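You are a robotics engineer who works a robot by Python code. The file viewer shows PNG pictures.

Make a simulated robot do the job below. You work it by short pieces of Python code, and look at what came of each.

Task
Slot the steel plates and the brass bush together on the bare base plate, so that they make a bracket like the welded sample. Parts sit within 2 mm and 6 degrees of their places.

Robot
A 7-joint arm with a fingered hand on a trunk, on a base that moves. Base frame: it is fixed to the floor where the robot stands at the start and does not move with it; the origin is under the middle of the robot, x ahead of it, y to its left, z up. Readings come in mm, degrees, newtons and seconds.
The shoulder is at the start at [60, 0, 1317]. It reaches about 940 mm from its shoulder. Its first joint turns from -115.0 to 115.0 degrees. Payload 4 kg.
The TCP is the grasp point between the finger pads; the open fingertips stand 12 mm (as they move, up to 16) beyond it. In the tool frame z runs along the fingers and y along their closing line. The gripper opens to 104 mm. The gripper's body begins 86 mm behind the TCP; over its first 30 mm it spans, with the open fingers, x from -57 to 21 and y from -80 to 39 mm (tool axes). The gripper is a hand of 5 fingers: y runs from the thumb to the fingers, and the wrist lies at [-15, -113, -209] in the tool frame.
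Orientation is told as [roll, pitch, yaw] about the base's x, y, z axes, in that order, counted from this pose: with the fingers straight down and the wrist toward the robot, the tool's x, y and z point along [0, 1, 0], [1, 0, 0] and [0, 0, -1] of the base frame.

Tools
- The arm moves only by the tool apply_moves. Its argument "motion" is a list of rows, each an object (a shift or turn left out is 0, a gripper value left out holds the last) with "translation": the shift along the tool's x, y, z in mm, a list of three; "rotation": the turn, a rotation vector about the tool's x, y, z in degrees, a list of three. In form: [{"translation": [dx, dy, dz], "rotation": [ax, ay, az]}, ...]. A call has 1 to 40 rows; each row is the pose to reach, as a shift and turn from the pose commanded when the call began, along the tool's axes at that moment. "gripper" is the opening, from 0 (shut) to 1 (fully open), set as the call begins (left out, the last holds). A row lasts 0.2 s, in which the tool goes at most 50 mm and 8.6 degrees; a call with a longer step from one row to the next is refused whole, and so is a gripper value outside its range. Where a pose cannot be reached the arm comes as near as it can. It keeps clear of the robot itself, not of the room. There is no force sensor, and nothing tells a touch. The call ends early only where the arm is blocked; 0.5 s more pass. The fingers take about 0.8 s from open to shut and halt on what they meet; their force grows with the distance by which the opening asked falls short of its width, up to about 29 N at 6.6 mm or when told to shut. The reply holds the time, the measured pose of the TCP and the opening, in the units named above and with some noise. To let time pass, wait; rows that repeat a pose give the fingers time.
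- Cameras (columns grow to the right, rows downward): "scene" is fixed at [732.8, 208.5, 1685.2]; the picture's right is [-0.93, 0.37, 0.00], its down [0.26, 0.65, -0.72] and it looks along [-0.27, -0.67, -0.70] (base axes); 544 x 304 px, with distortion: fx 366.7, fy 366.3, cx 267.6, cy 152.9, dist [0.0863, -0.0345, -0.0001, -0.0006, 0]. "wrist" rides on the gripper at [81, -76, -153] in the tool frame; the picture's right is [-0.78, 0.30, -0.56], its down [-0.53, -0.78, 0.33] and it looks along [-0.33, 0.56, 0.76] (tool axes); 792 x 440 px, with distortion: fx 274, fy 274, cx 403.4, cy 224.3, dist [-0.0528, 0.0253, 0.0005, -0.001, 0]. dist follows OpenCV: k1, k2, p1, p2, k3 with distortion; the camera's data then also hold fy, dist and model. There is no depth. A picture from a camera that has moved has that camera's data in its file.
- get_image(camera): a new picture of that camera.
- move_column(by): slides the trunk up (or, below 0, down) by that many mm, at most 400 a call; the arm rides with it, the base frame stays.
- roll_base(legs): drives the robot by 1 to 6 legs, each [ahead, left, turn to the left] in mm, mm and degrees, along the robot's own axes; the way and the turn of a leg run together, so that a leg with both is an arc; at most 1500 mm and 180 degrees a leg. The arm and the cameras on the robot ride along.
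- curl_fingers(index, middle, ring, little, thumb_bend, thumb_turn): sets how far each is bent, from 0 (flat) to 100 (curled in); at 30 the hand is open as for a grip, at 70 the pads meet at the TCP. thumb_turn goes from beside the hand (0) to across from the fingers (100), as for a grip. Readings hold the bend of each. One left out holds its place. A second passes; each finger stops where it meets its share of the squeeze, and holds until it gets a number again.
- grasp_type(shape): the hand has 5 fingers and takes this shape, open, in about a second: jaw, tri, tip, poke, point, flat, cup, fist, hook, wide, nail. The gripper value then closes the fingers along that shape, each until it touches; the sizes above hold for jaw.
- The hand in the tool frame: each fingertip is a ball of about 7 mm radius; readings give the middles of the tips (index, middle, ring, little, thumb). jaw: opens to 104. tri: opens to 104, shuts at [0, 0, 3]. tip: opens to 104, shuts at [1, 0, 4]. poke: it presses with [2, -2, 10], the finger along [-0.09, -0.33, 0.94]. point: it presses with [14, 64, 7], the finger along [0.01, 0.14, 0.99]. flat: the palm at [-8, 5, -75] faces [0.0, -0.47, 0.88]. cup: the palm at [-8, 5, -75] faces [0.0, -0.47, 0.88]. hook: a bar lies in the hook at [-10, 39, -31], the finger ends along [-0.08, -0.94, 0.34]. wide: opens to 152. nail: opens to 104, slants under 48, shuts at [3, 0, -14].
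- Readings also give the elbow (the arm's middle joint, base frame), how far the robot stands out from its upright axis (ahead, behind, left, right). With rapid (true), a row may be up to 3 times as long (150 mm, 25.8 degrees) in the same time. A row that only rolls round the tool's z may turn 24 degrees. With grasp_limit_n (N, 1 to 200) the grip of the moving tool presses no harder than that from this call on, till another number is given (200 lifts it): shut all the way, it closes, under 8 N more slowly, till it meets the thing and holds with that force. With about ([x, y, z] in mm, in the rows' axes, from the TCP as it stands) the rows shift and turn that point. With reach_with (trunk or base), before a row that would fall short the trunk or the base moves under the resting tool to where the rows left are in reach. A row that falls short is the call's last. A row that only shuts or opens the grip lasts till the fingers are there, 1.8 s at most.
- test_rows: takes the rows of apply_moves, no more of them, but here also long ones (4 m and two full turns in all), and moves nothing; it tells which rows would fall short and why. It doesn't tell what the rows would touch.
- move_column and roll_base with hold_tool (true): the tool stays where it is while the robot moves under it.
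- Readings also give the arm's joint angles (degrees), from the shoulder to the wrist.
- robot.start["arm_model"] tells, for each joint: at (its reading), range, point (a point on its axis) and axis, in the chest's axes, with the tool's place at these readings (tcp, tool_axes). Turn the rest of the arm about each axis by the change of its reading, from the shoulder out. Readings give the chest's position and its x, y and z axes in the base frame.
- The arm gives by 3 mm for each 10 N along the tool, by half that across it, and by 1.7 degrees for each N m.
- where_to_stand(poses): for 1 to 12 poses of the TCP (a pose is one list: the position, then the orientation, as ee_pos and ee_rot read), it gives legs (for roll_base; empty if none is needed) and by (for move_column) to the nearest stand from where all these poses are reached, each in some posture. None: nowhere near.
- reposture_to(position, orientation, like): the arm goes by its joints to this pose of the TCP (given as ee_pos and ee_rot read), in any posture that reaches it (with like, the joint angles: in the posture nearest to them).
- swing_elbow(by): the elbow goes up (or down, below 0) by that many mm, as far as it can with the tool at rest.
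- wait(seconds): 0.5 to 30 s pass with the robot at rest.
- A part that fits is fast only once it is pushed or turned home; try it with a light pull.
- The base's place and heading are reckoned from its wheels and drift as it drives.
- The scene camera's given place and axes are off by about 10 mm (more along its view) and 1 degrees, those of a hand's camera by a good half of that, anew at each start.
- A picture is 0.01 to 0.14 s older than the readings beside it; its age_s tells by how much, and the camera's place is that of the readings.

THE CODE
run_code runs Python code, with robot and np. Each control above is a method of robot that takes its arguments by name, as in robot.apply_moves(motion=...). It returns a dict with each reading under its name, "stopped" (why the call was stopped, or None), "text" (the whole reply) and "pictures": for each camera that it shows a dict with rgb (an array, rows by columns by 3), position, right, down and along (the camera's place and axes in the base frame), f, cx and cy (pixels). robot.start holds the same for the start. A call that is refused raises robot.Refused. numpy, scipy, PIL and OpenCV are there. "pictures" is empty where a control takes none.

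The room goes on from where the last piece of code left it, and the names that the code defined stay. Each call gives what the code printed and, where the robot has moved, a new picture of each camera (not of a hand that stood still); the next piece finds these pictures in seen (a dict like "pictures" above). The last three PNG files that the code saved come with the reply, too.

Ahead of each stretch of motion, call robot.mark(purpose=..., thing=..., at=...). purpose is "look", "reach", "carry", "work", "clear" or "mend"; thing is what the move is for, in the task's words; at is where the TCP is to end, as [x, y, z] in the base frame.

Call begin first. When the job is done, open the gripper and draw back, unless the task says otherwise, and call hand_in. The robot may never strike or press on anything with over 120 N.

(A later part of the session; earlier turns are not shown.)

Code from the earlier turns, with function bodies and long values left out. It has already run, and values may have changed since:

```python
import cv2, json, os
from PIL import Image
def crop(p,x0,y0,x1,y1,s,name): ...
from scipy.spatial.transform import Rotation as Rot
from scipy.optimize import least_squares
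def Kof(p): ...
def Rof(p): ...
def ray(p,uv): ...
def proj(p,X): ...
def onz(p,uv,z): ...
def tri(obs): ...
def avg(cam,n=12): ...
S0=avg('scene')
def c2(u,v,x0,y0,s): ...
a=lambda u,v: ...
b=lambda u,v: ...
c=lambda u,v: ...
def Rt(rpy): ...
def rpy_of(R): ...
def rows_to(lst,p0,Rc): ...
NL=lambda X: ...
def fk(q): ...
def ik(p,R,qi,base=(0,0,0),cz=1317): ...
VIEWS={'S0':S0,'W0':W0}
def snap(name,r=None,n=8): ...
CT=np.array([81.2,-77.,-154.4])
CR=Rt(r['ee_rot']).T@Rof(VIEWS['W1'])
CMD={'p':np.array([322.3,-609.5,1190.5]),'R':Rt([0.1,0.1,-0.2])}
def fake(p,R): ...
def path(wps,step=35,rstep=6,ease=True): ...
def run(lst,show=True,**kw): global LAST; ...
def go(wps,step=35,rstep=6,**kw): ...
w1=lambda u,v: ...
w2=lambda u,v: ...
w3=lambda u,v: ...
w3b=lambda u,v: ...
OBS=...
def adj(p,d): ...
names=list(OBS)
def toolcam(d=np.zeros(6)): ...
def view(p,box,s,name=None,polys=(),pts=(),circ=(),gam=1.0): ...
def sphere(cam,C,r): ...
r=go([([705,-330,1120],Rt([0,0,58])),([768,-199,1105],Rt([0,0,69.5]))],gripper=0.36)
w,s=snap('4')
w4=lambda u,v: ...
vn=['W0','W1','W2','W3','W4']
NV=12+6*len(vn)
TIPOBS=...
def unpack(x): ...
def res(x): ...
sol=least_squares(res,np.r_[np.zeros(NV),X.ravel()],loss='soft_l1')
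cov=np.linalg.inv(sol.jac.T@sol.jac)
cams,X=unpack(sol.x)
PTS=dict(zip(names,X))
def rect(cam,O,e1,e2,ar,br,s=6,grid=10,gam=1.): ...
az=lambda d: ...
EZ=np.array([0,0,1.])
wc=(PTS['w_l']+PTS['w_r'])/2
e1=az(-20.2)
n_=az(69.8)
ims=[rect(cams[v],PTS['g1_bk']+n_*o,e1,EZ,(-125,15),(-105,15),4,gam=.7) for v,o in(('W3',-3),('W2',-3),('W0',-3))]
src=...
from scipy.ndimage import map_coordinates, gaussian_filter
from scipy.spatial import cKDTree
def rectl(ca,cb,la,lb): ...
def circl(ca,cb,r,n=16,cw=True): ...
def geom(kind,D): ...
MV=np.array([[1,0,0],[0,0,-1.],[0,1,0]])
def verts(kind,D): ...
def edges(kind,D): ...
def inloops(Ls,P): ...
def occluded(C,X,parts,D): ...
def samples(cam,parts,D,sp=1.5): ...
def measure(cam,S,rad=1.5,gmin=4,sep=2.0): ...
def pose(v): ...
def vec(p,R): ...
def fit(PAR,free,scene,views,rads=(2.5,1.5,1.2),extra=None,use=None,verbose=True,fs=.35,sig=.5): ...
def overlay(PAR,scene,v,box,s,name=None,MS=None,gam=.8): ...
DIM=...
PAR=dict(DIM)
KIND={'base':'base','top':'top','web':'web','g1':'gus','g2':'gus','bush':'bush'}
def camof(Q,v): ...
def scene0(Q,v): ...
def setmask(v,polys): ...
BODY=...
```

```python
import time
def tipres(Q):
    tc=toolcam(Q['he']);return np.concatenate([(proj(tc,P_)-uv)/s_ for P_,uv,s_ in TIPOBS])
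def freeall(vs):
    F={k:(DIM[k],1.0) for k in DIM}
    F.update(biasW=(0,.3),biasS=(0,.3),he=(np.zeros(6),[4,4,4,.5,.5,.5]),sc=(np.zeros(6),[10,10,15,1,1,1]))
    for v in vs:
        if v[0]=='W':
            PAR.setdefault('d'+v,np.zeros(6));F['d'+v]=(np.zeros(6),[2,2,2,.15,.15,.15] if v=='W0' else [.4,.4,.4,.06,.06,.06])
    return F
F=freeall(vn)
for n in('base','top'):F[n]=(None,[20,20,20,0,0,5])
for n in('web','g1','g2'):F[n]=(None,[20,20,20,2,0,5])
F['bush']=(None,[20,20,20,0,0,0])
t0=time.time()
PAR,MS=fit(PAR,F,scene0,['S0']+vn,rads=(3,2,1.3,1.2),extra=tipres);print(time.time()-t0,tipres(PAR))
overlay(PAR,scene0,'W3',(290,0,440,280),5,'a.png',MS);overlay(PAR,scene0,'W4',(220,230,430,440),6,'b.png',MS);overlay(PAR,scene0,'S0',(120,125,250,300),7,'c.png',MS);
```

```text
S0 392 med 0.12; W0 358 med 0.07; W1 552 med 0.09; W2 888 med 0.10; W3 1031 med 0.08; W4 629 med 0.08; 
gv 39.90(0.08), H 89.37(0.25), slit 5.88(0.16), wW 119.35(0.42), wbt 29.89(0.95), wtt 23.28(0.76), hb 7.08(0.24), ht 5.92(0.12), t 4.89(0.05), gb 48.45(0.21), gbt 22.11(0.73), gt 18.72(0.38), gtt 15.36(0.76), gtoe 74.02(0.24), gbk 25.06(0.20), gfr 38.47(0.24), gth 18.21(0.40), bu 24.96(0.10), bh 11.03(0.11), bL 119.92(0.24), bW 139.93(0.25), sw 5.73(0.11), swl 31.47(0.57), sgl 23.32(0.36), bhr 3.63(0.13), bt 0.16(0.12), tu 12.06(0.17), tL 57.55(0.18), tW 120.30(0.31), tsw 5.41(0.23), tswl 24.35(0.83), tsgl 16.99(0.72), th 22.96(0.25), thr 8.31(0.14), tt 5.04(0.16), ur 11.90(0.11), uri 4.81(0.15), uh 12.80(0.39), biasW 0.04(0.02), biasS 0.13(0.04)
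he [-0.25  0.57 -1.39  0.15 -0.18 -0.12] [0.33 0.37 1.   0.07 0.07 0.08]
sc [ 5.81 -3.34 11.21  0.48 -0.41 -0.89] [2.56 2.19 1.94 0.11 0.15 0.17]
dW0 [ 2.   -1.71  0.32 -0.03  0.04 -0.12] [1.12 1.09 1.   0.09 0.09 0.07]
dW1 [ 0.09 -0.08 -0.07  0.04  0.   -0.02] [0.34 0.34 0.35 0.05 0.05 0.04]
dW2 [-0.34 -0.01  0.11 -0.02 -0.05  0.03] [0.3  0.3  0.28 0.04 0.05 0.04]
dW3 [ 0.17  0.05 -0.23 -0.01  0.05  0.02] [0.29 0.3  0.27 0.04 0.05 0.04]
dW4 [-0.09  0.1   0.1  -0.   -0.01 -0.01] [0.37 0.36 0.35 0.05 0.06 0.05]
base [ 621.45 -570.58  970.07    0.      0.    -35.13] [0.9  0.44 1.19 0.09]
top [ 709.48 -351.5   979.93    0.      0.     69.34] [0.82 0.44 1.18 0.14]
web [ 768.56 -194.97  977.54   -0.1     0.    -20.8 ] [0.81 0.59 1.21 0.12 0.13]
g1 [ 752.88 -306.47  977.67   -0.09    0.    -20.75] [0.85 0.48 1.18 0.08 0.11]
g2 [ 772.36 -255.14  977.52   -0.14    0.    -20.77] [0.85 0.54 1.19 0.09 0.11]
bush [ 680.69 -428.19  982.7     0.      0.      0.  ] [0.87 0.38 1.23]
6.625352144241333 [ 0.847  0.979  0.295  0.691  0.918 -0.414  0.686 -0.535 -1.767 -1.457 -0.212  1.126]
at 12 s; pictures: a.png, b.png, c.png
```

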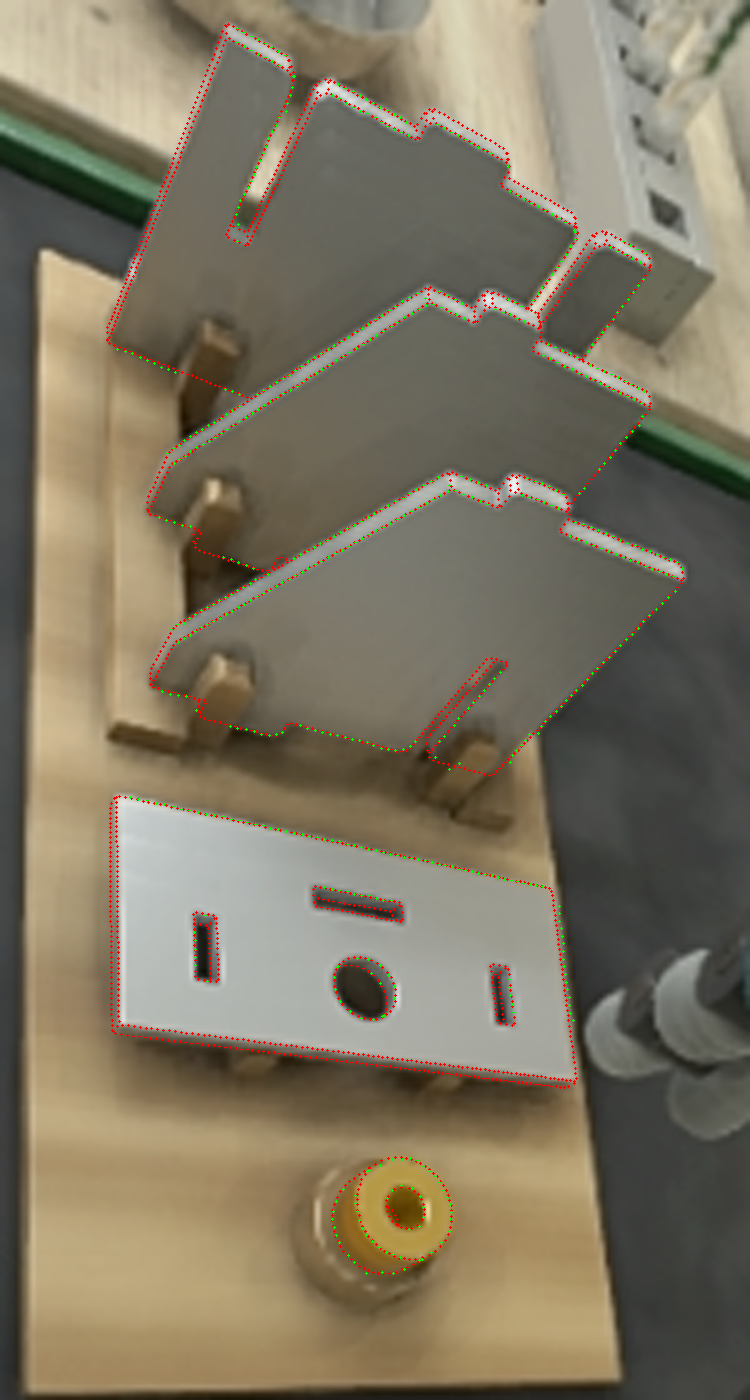

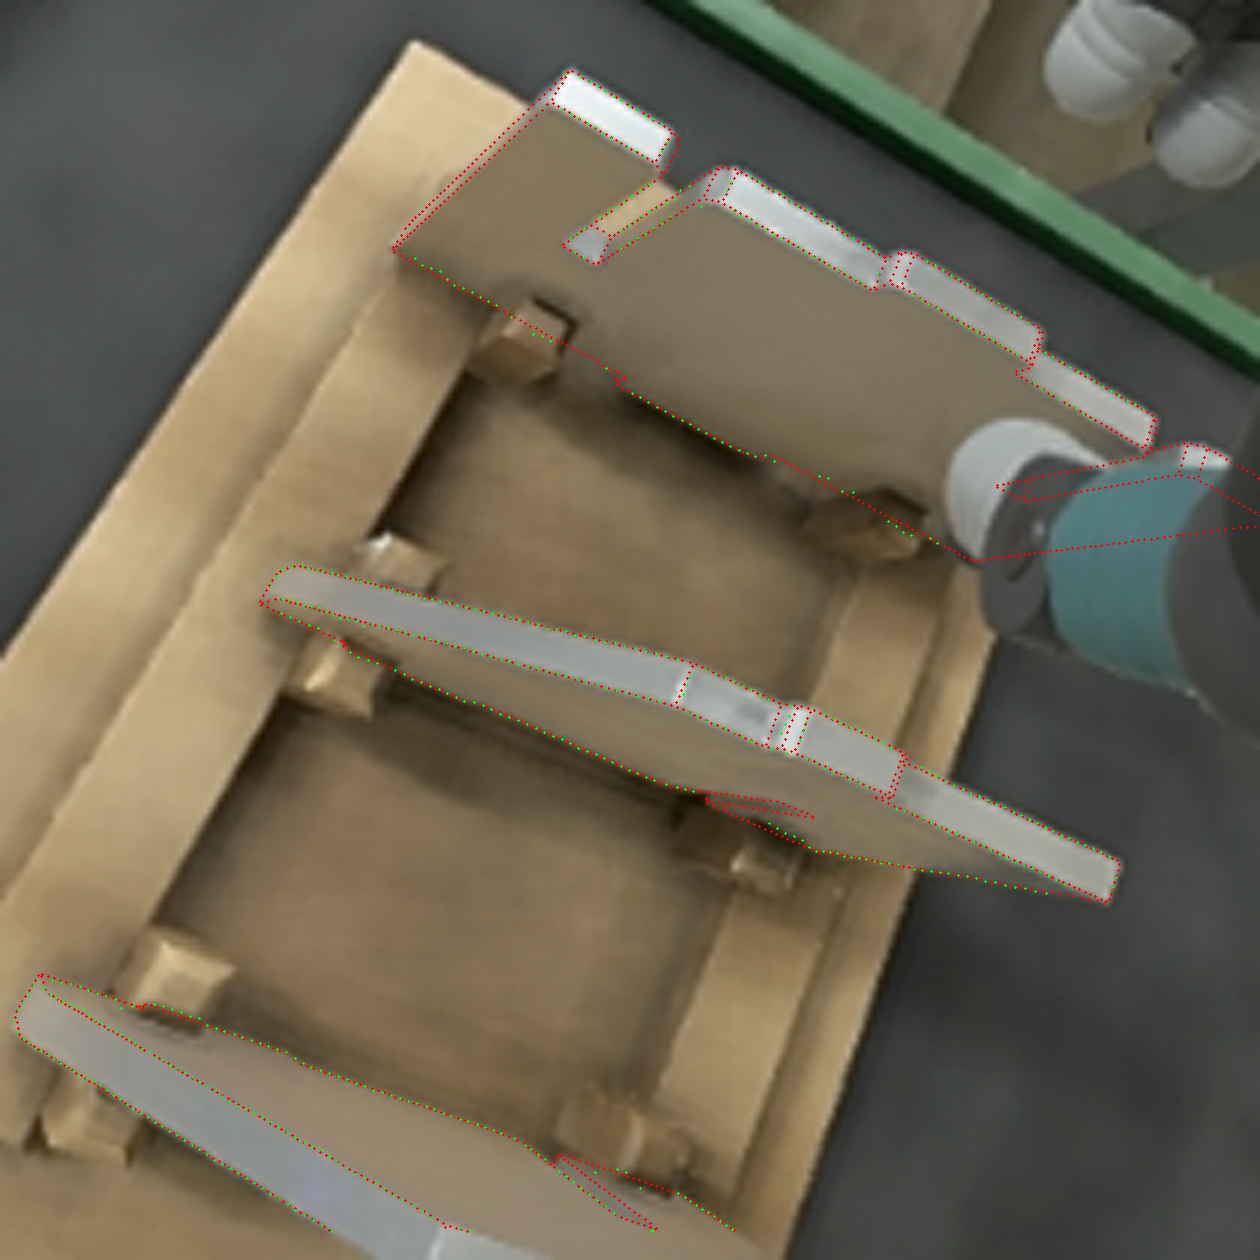

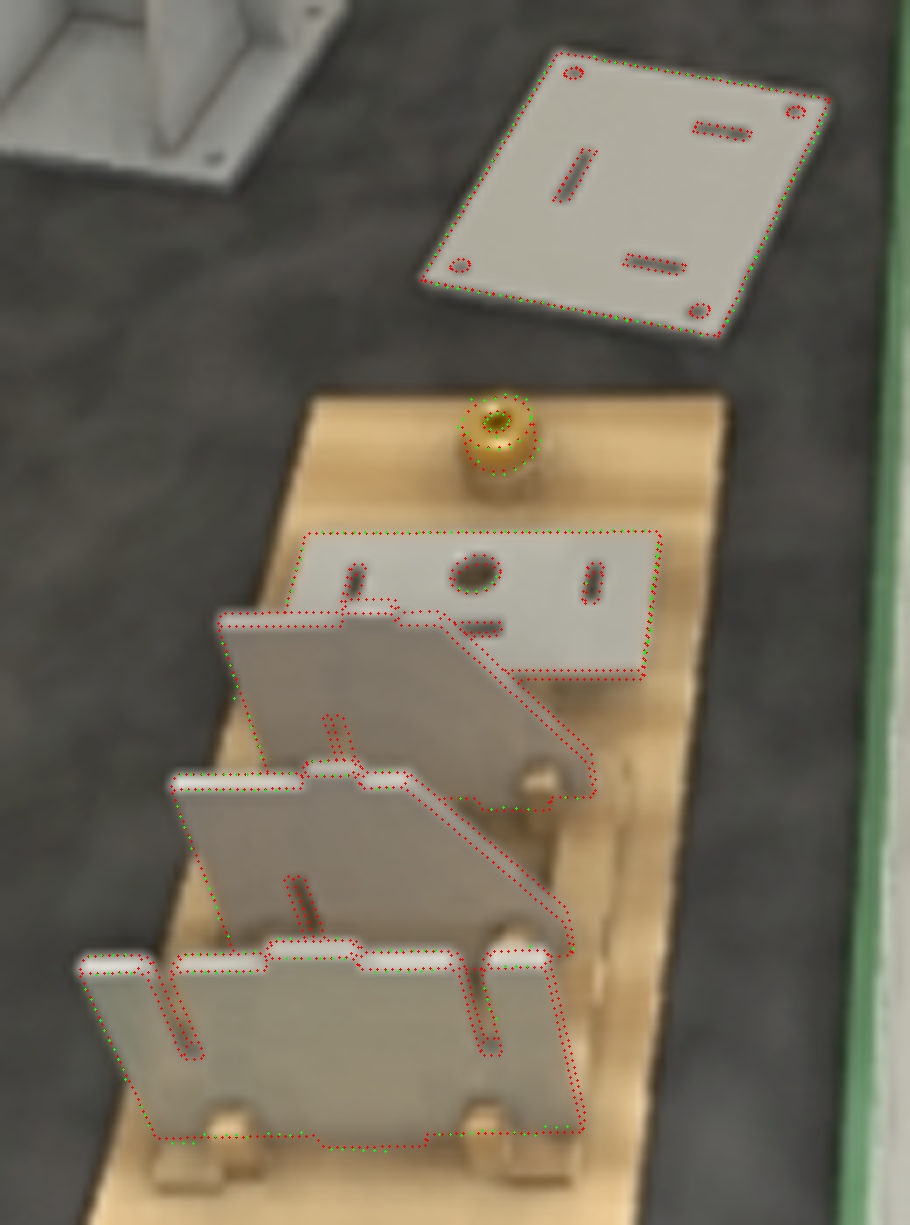

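```python
def usebase(v,S,parts):
    n=len(verts('base',DIM))//2
    return ~((S['part']=='base')&((S['i']<n)|(S['j']<n)))
PAR['bt']=8.;F['bt']=(8,0)
PAR,MS=fit(PAR,F,scene0,['S0']+vn,rads=(2,1.3,1.2),extra=tipres,use=usebase)
def toolof(p):
    R=Rof(p)@CR.T;return p['position']-R@CT,R
def cmdfor(pt,Rg,v):
    """command that should bring the measured tool pose to (pt,Rg), from the lag seen in view v"""
    p,R=toolof(VIEWS[v]);return CMD['p']+(np.array(pt)-p),(Rg@R.T)@CMD['R']
Rg=Rt([0,0,PAR['web'][5]+90]);pg=PAR['web'][:3]+[0,0,PAR['H']-13]+Rg[:,1]*.5
print(pg)
robot.mark(purpose='reach',thing='steel plate with two slits (web)',at=pg.tolist())
r=go([cmdfor(pg,Rg,'W4')],step=22)
r=run([(CMD['p'],CMD['R'])],gripper=0)
w,s=snap('5');print(toolof(w)[0],rpy_of(toolof(w)[1]),r['fingertips'])
overlay(PAR,scene0,'W5',(280,170,500,390),6,'a.png');
```

```text
S0 299 med 0.10; W0 320 med 0.06; W1 401 med 0.10; W2 653 med 0.10; W3 836 med 0.08; W4 628 med 0.09; 
gv 39.85(0.10), H 89.29(0.25), slit 5.89(0.16), wW 119.41(0.44), wbt 29.89(0.95), wtt 23.10(0.88), hb 7.09(0.24), ht 5.92(0.12), t 4.90(0.05), gb 48.48(0.26), gbt 22.13(0.74), gt 18.44(0.40), gtt 15.69(0.68), gtoe 73.99(0.24), gbk 25.06(0.20), gfr 38.41(0.24), gth 18.21(0.40), bu 24.95(0.13), bh 11.28(0.16), bL 119.89(0.25), bW 139.87(0.29), sw 5.69(0.16), swl 31.00(1.00), sgl 23.33(0.45), bhr 3.31(0.19), tu 11.99(0.16), tL 57.54(0.18), tW 120.28(0.31), tsw 5.41(0.22), tswl 24.33(0.83), tsgl 16.80(0.90), th 22.88(0.24), thr 8.30(0.14), tt 5.07(0.15), ur 11.88(0.11), uri 4.80(0.15), uh 12.77(0.40), biasW 0.03(0.02), biasS 0.09(0.05)
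he [-0.11  0.55 -1.39  0.14 -0.22 -0.09] [0.34 0.38 1.   0.07 0.07 0.08]
sc [ 8.23 -3.54 10.59  0.42 -0.49 -0.62] [2.68 2.25 2.05 0.11 0.16 0.2 ]
dW0 [ 1.75 -1.54  0.22 -0.02  0.06 -0.11] [1.17 1.13 1.07 0.09 0.1  0.07]
dW1 [ 0.12 -0.04 -0.11  0.03 -0.   -0.02] [0.35 0.35 0.36 0.05 0.05 0.04]
dW2 [-0.38 -0.05  0.16 -0.02 -0.06  0.03] [0.31 0.31 0.31 0.04 0.05 0.04]
dW3 [ 0.17  0.06 -0.19 -0.01  0.04  0.01] [0.29 0.3  0.28 0.05 0.05 0.04]
dW4 [-0.07  0.09  0.05 -0.   -0.01 -0.  ] [0.37 0.37 0.36 0.05 0.06 0.05]
base [ 621.4  -570.5   969.95    0.      0.    -35.18] [0.92 0.47 1.22 0.1 ]
top [ 709.31 -351.55  980.      0.      0.     69.28] [0.83 0.44 1.19 0.14]
web [ 768.5  -194.98  977.63   -0.11    0.    -20.84] [0.82 0.6  1.24 0.12 0.13]
g1 [ 752.74 -306.48  977.78   -0.09    0.    -20.78] [0.86 0.48 1.2  0.08 0.11]
g2 [ 772.24 -255.16  977.63   -0.16    0.    -20.8 ] [0.86 0.54 1.21 0.1  0.12]
bush [ 680.53 -428.14  982.81    0.      0.      0.  ] [0.88 0.39 1.25]
[ 768.676 -194.512 1053.921]
4 rows; stopped None | cmd [ 769.4 -196.6 1052. ] [-0.2  0.  69. ] | meas [769.2, -197.0, 1053.8] [-0.3, 0.0, 69.3] | w 38.4 [56.0, 56.0, 95.0, 96.0, 55.0, 100.0]
1 rows; stopped None | cmd [ 769.4 -196.6 1052. ] [-0.2  0.  69. ] | meas [769.6, -196.5, 1053.6] [-0.2, -0.1, 69.1] | w 0.2 [70.0, 71.0, 99.0, 100.0, 68.0, 100.0]
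[ 768.531 -194.466 1052.768] [-0.171  0.056 69.195] [[8.7, 4.0, 4.3], [-9.6, 3.8, 3.2], [-24.6, -6.7, -61.2], [-35.0, -7.8, -67.1], [-0.2, -8.8, 2.7]]
at 16 s; pictures: scene, wrist, a.png
```

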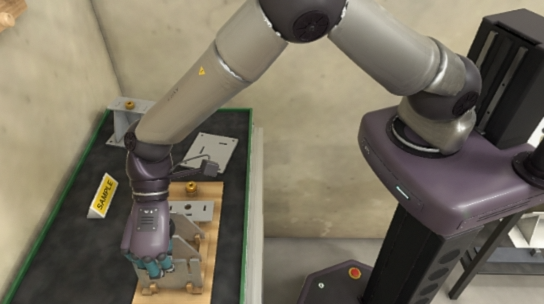

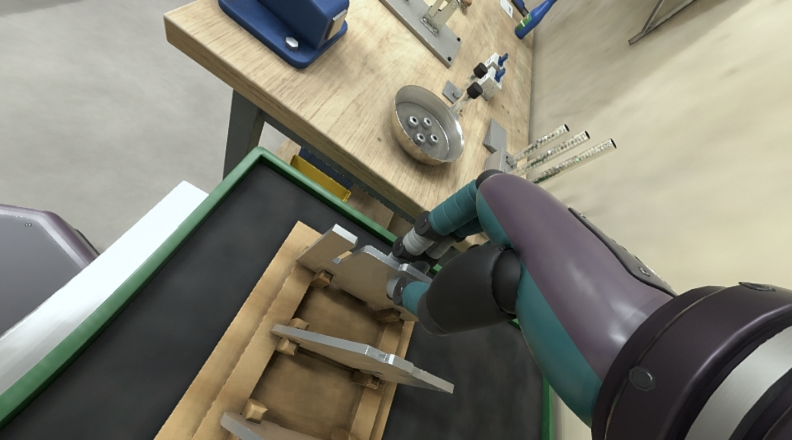

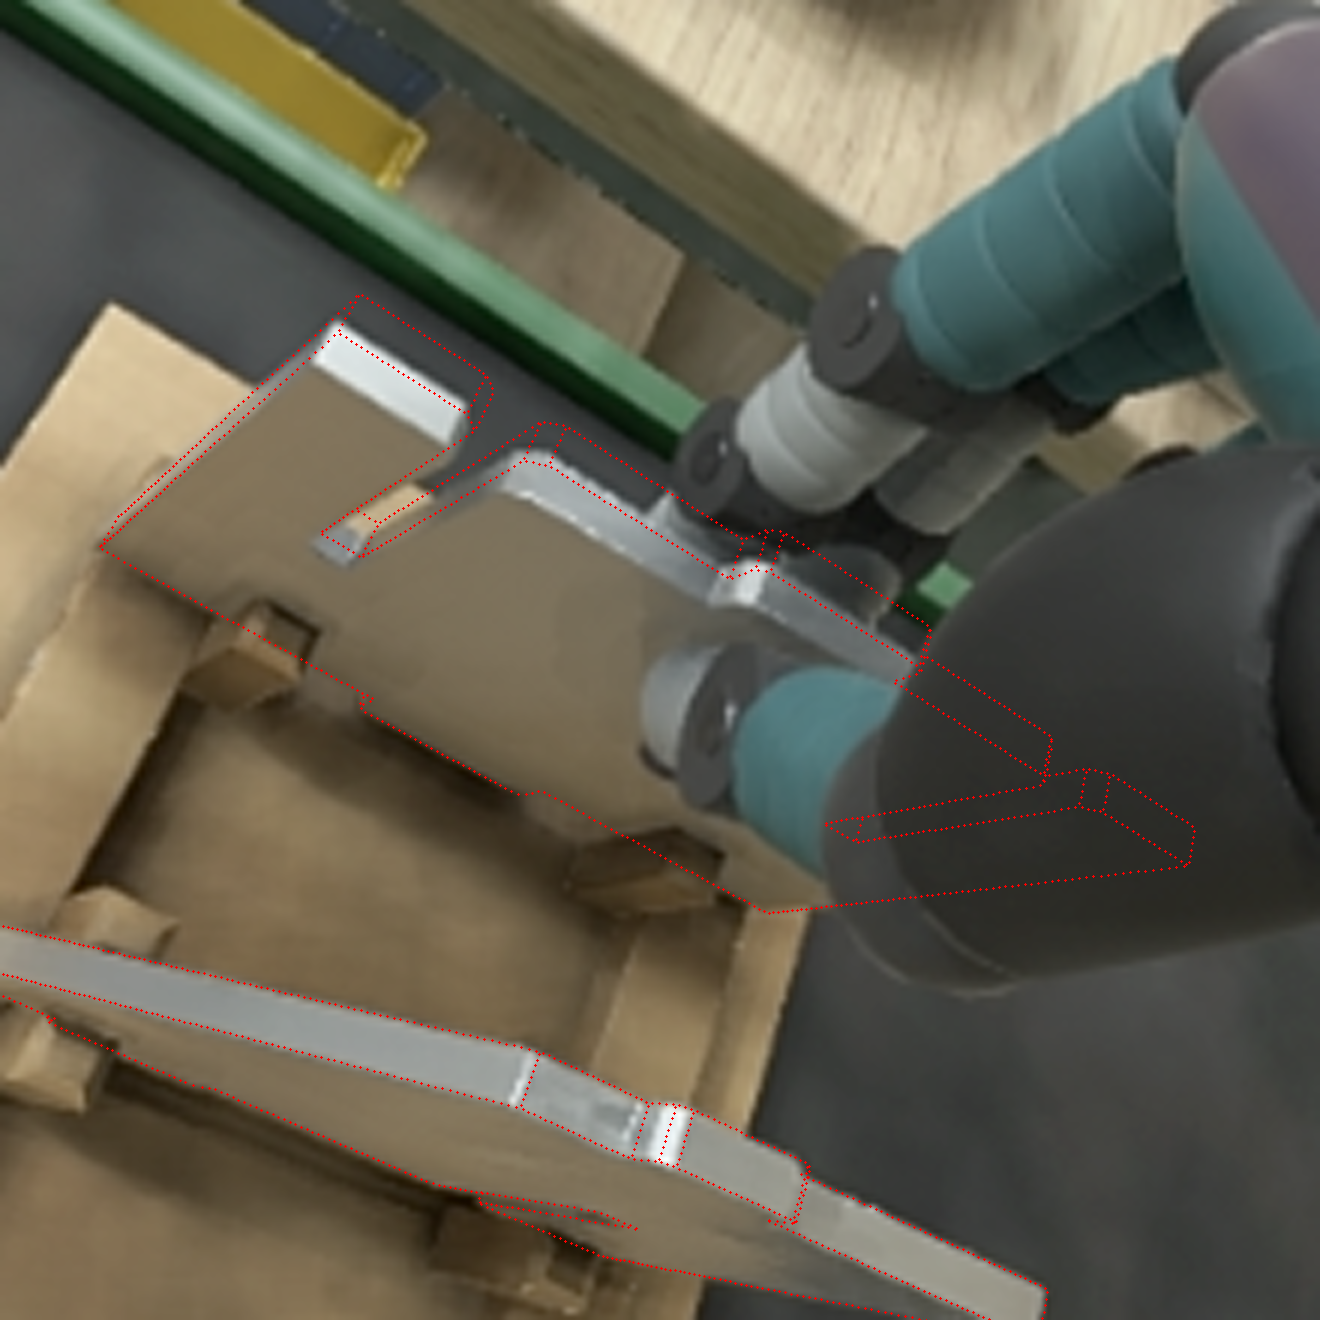

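```python
GRIPMASK=[BODY,[(385,255),(395,236),(418,212),(480,168),(480,250),(440,278),(415,268)],[(384,285),(392,274),(430,278),(425,320),(390,307)]]
setmask('W5',GRIPMASK)
PAR['dW5']=np.zeros(6);Q=dict(PAR);Q['web']=PAR['web']+[0,0,0,2.3,0,0]
Q,MS=fit(Q,{'web':(None,[3,3,1,3,1,3]),'dW5':(np.zeros(6),[.4,.4,.4,.06,.06,.06])},scene0,['W5'],rads=(3,2,1.2,1.2))
overlay(Q,scene0,'W5',(280,170,500,390),6,'a.png',MS);
def intool(Q,n,v):
    p,R=toolof(adj(VIEWS[v],Q.get('d'+v,np.zeros(6))));q,S_=pose(Q[n]);return R.T@(q-p),R.T@S_
print(intool(Q,'web','W5'));PAR['dW5']=Q['dW5'];PAR['web5']=Q['web']
```

```text
W5 682 med 0.10; 

web [ 768.19 -194.82  977.77    2.38    0.17  -20.72] [0.19 0.14 0.45 0.08 0.14 0.1 ]
dW5 [0.29 0.29 0.36 0.02 0.08 0.04] [0.16 0.1  0.15 0.03 0.04 0.03]
(array([ 1.132, -0.662, 74.938]), array([[-1.   ,  0.002, -0.007],
       [ 0.002,  0.999, -0.041],
       [ 0.007, -0.041, -0.999]]))
at 16 s; pictures: a.png
```

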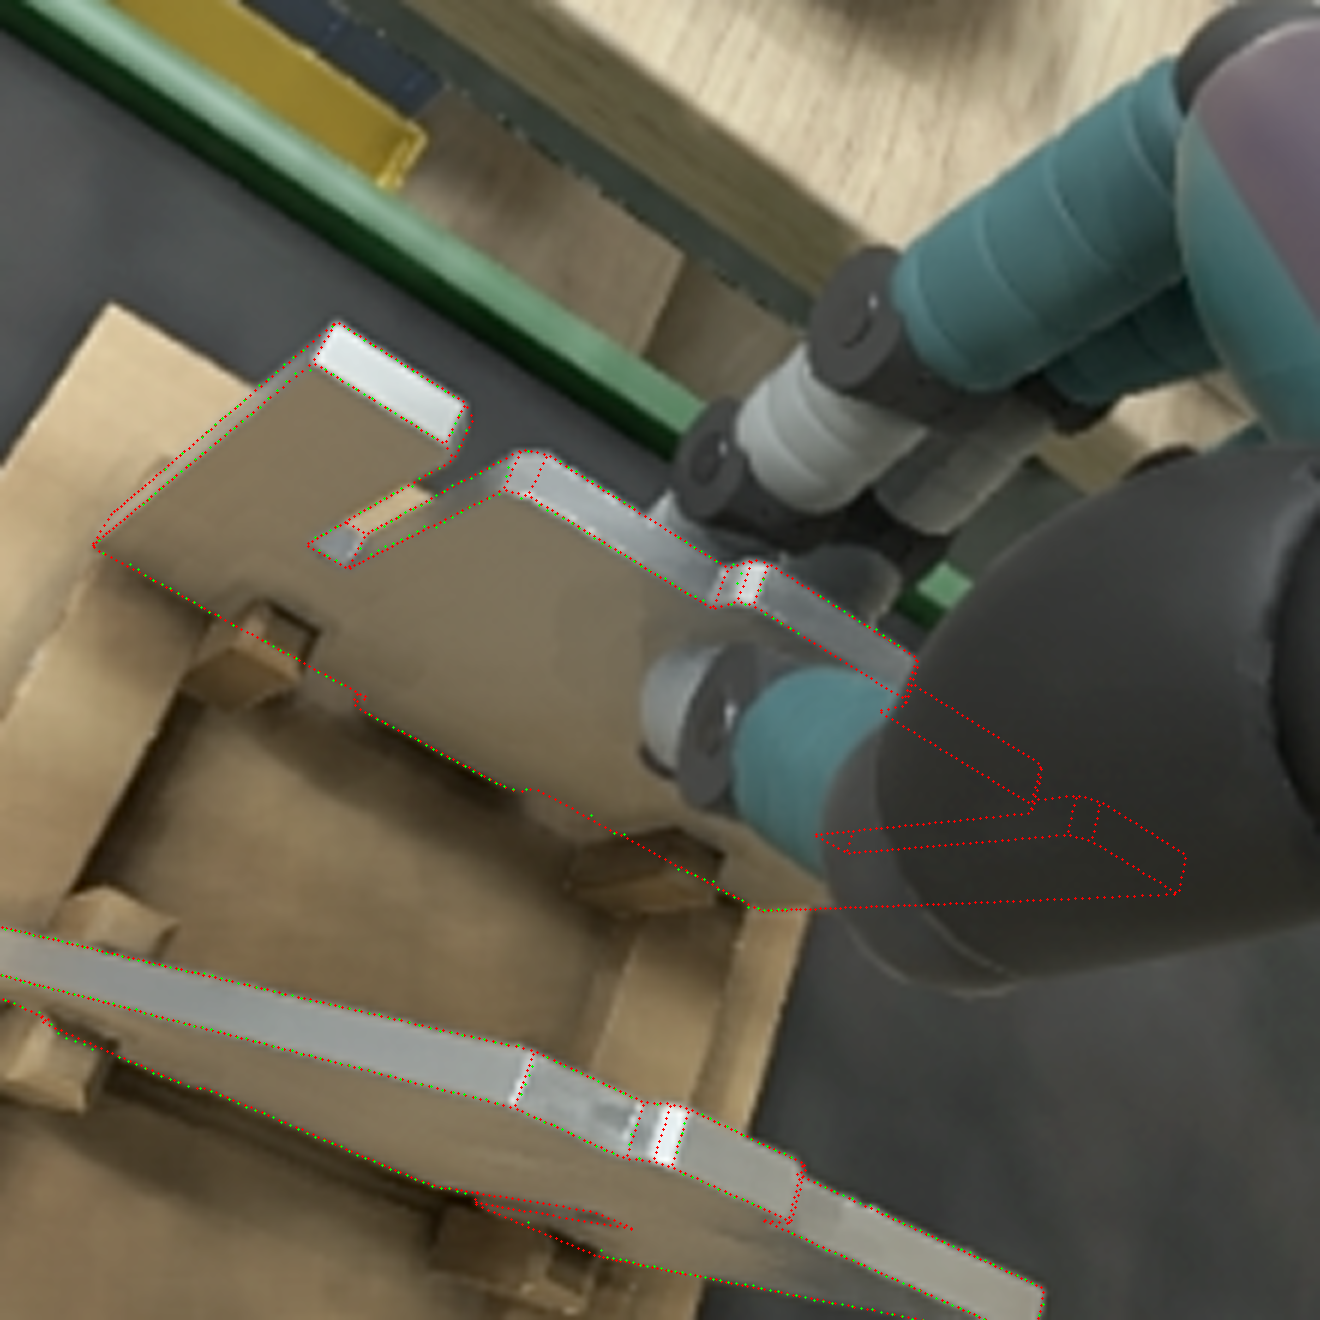

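```python
robot.mark(purpose='carry',thing='steel plate with two slits (web)',at=[622,-571,1045])
p0=CMD['p'].copy();Rc=CMD['R'];yy=Rc[:,1]
r=run([(p0+yy*dy+[0,0,dz],Rc) for dy,dz in((.8,6),(1.3,16),(1.5,30),(1.5,55),(1.5,85),(1.5,110),(1.5,122))])
w,s=snap('6');print(toolof(w)[0],rpy_of(toolof(w)[1]),r['fingertips'])
HELD={}  # view -> (part, parameter name of its pose in the tool frame)
STATE={} # view -> {part: parameter name}
def sceneX(Q,v):
    parts={};wv='W'+v[1:]
    for n,k in KIND.items():
        key=STATE.get(v[1:],{}).get(n,n)
        if key is None: continue
        if key.startswith('h_'):
            p,R=toolof(adj(VIEWS[wv],Q.get('d'+wv,np.zeros(6))));q,S_=pose(Q[key]);B=HB[k];parts[n]=(k,(p+R@q,R@S_@B))
        else: parts[n]=(k,pose(Q[key]))
    return camof(Q,v),parts,Q
HB={'web':np.diag([-1.,1,-1]),'gus':np.diag([-1.,1,-1]),'top':np.array([[0,1,0],[1,0,0],[0,0,-1.]]),'bush':np.array([[0,1,0],[1,0,0],[0,0,-1.]])}
q,S_=intool(Q,'web','W5');PAR['h_6']=vec(q,S_@HB['web'].T);STATE['5']={'web':'web5'};STATE['6']={'web':'h_6'};setmask('W6',GRIPMASK)
overlay(PAR,sceneX,'W6',(280,170,500,390),6,'a.png');overlay(PAR,sceneX,'S6',(90,140,240,304),7,'b.png');
```

```text
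7 rows; stopped None | cmd [ 769.9 -195.2 1174. ] [-0.2  0.  69. ] | meas [768.8, -195.8, 1176.0] [-0.4, 0.0, 69.2] | w 0.2 [70.0, 71.0, 100.0, 100.0, 68.0, 100.0]
[ 768.512 -194.709 1176.084] [-0.291  0.022 69.133] [[8.7, 4.0, 4.3], [-9.6, 3.8, 3.2], [-25.3, -4.3, -65.2], [-36.1, -5.5, -70.2], [-0.2, -8.8, 2.7]]
at 17 s; pictures: scene, wrist, a.png, b.png
```

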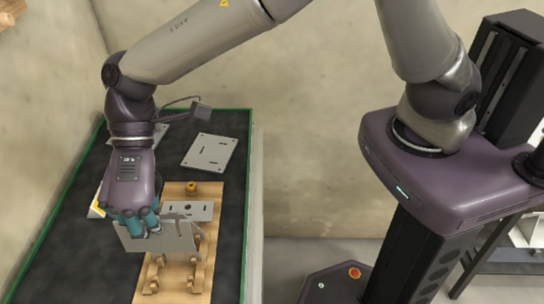

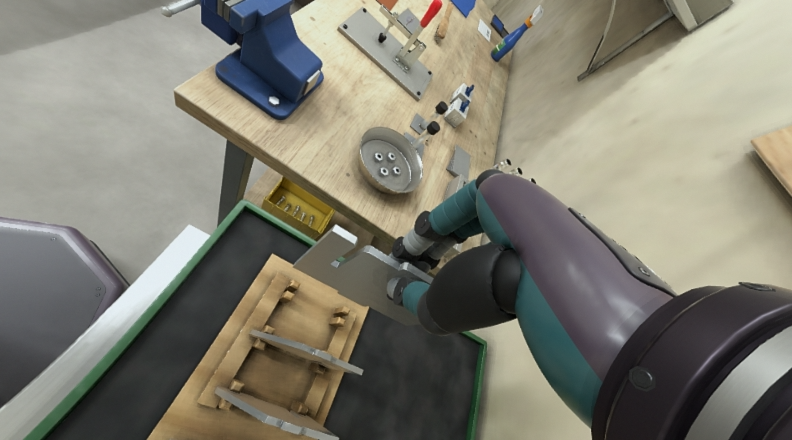

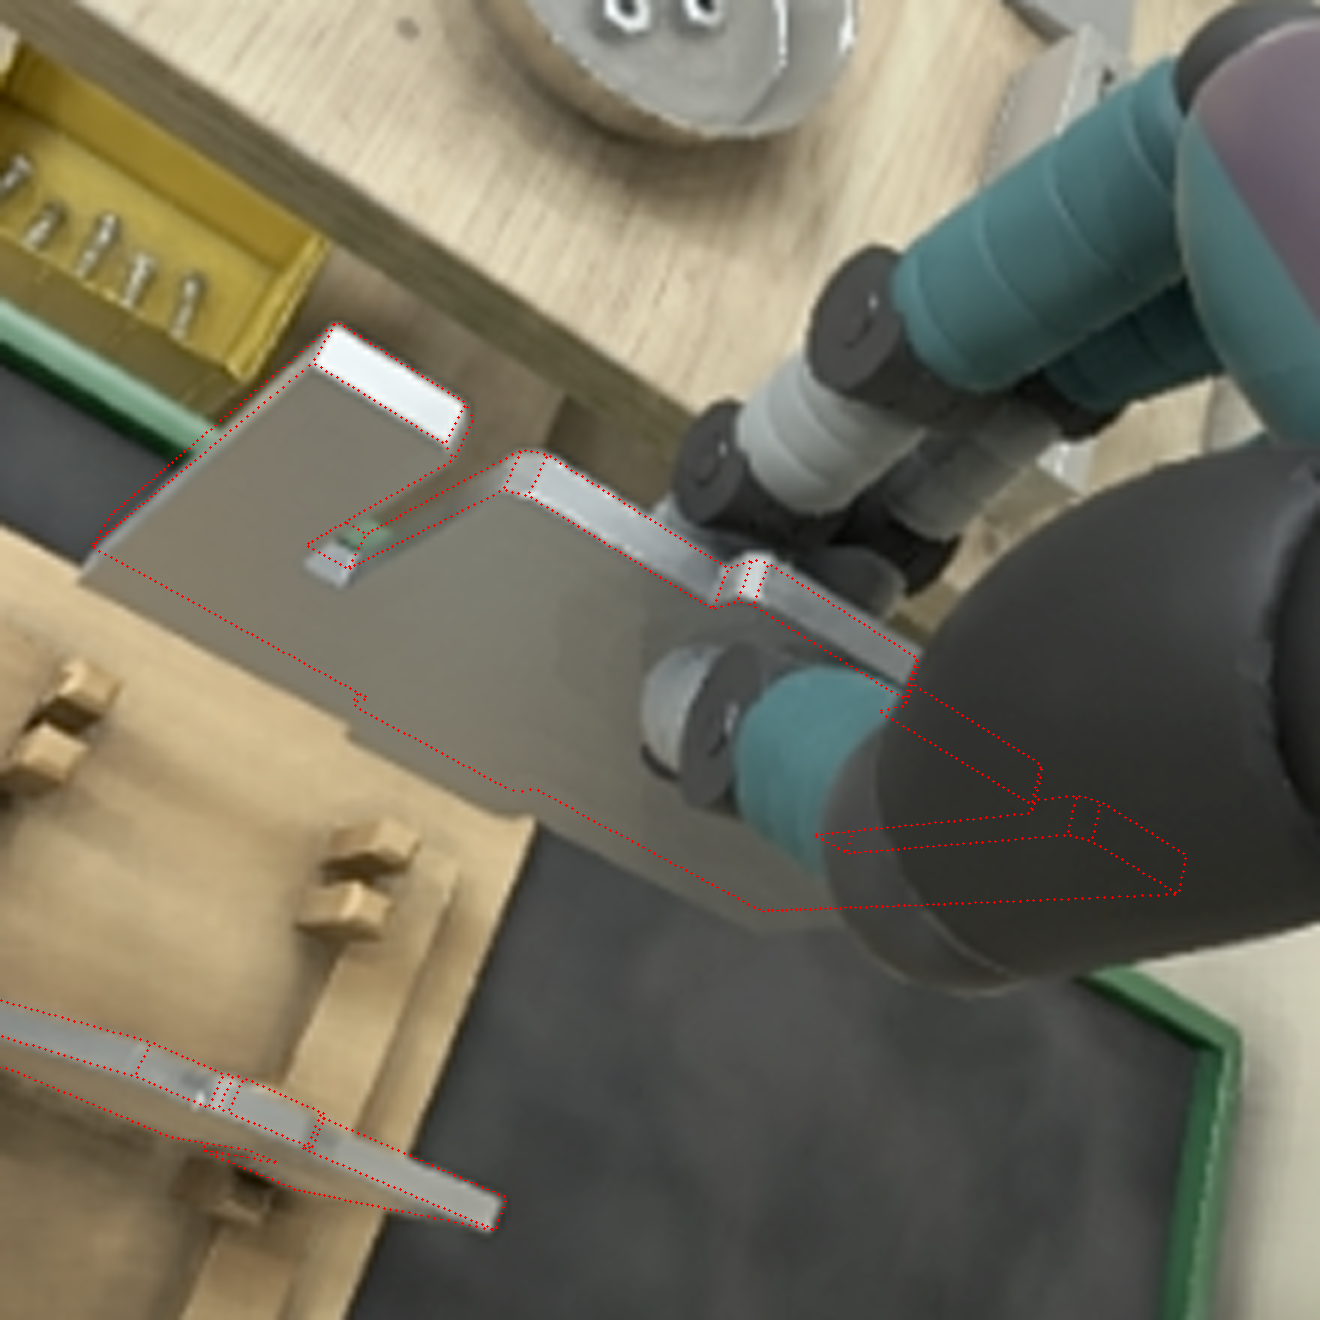

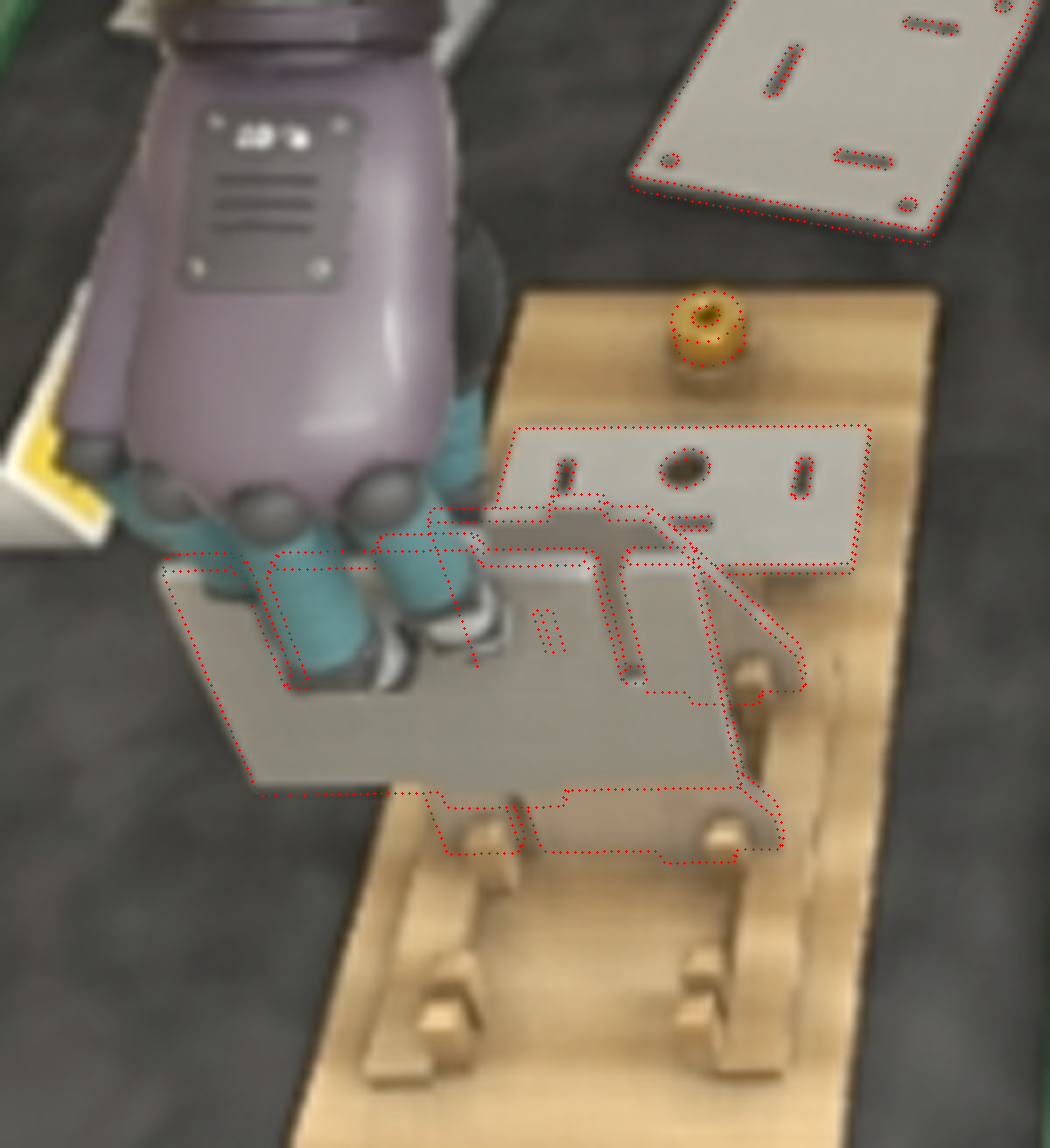

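```python
setmask('S6',[[(90,100),(165,100),(164,232),(148,241),(131,241),(120,226),(90,222)]])
PAR['dW6']=np.zeros(6);PAR['h_6']=np.array([1.1,-5,75,1,0.3,0])
DW=(np.zeros(6),[.4,.4,.4,.06,.06,.06])
PAR,MS=fit(PAR,{'h_6':(None,[3,3,2,4,2,3]),'dW6':DW},sceneX,['W6','S6'],rads=(3,2,1.2,1.2),use=usebase)
overlay(PAR,sceneX,'W6',(280,200,460,350),7,'a.png',MS);overlay(PAR,sceneX,'S6',(100,200,220,280),9,'b.png',MS);
print(vec(*sceneX(PAR,'W6')[1]['web'][1]))
```

```text
W6 655 med 0.11; S6 226 med 0.11; 

h_6 [ 0.5  -5.23 75.18  1.08  0.08 -0.92] [0.17 0.08 0.22 0.05 0.12 0.08]
dW6 [ 0.24  0.22  1.21 -0.02  0.06 -0.05] [0.23 0.2  0.19 0.04 0.04 0.04]
[ 767.7   -199.415 1100.166   -1.108   -0.293  -19.938]
at 17 s; pictures: a.png, b.png
```

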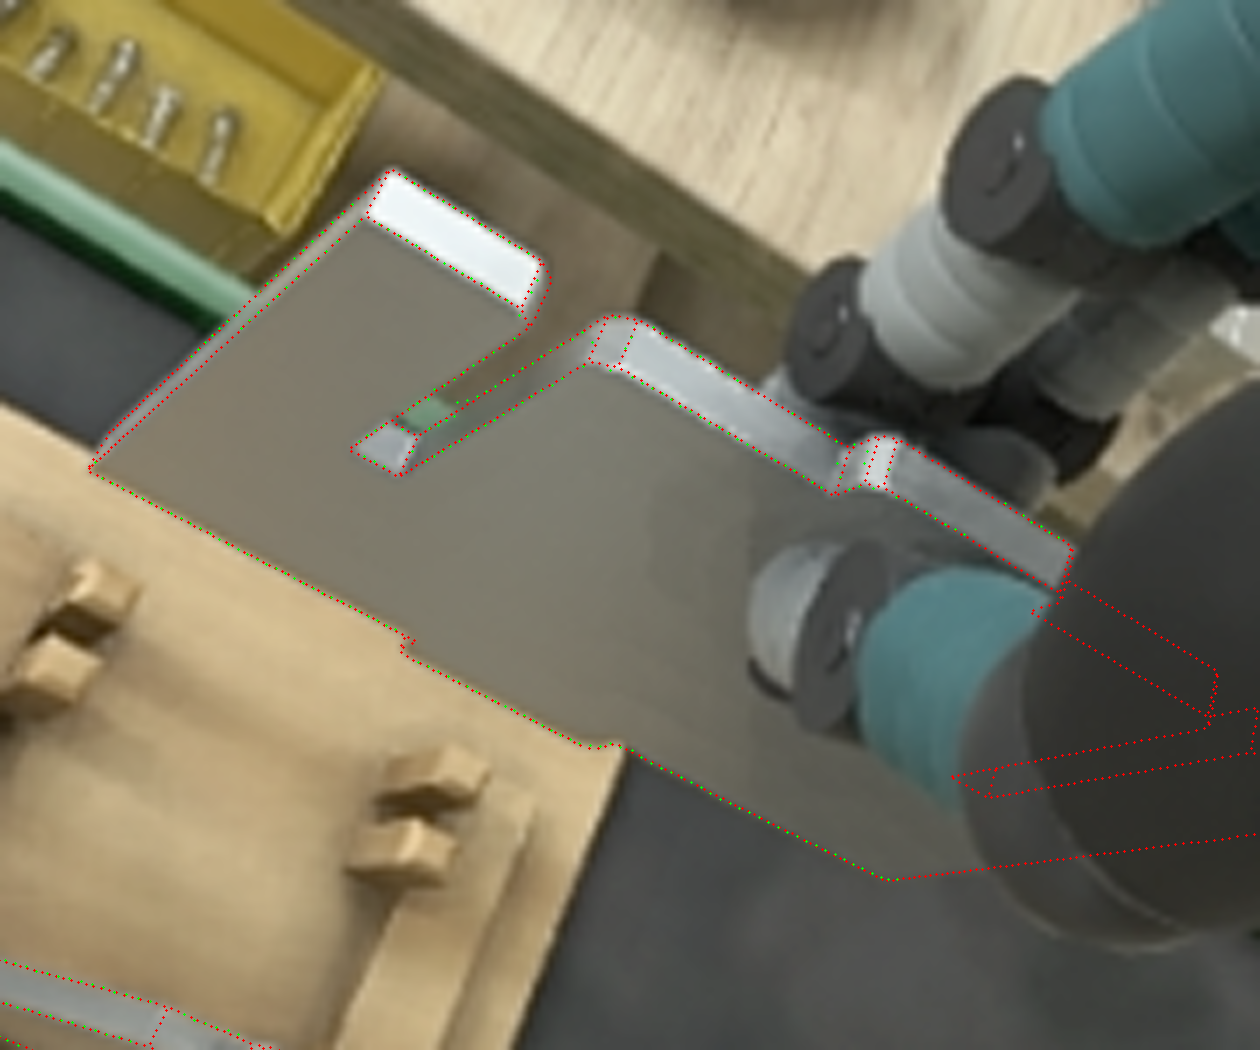

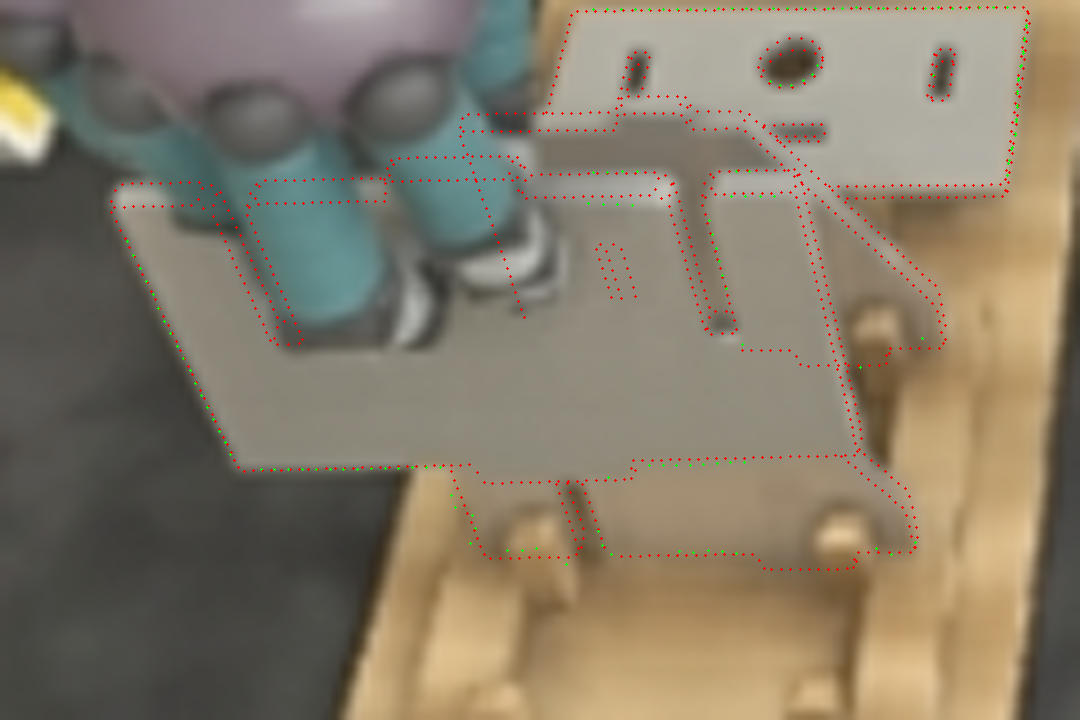

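```python
def tool_for(pw,Rw,hkey,kind):
    q,S_=pose(PAR[hkey]);S_=S_@HB[kind];R=Rw@S_.T;return np.array(pw)-R@q,R
Rz=lambda d:Rot.from_euler('z',d,degrees=True).as_matrix()
pb,Rb=pose(PAR['base'])
pt,Rtg=tool_for(pb+[0,0,7+12],Rb@Rz(-90),'h_6','web');print(pt,rpy_of(Rtg))
r=go([([715,-350,1172],Rt([0,0,27])),([650,-515,1130],Rt([0,0,-20])),(pt-[-.5,1,1.5],Rtg)],step=35,rstep=6.5)
w,s=snap('7');print(toolof(w)[0],rpy_of(toolof(w)[1]),r['fingertips'])
PAR['h_7']=PAR['h_6'].copy();STATE['7']={'web':'h_7'};setmask('W7',GRIPMASK);PAR['dW7']=np.zeros(6)
overlay(PAR,sceneX,'W7',(240,200,460,420),6,'a.png');overlay(PAR,sceneX,'S7',(160,90,260,190),10,'b.png');
```

```text
[ 624.236 -573.084 1064.214] [ -0.062  -1.081 -36.099]
18 rows; stopped None | cmd [ 624.7 -574.1 1062.7] [ -0.1  -1.1 -36.1] | meas [624.1, -572.8, 1063.8] [-0.2, -1.2, -36.2] | w 0.2 [70.0, 71.0, 100.0, 100.0, 68.0, 100.0]
[ 624.302 -573.101 1064.001] [ -0.031  -1.064 -36.012] [[7.3, 3.8, 3.3], [-9.5, 4.9, 4.0], [-25.5, -3.2, -64.6], [-36.1, -5.5, -70.2], [-1.1, -9.3, 1.3]]
at 22 s; pictures: scene, wrist, a.png, b.png
```

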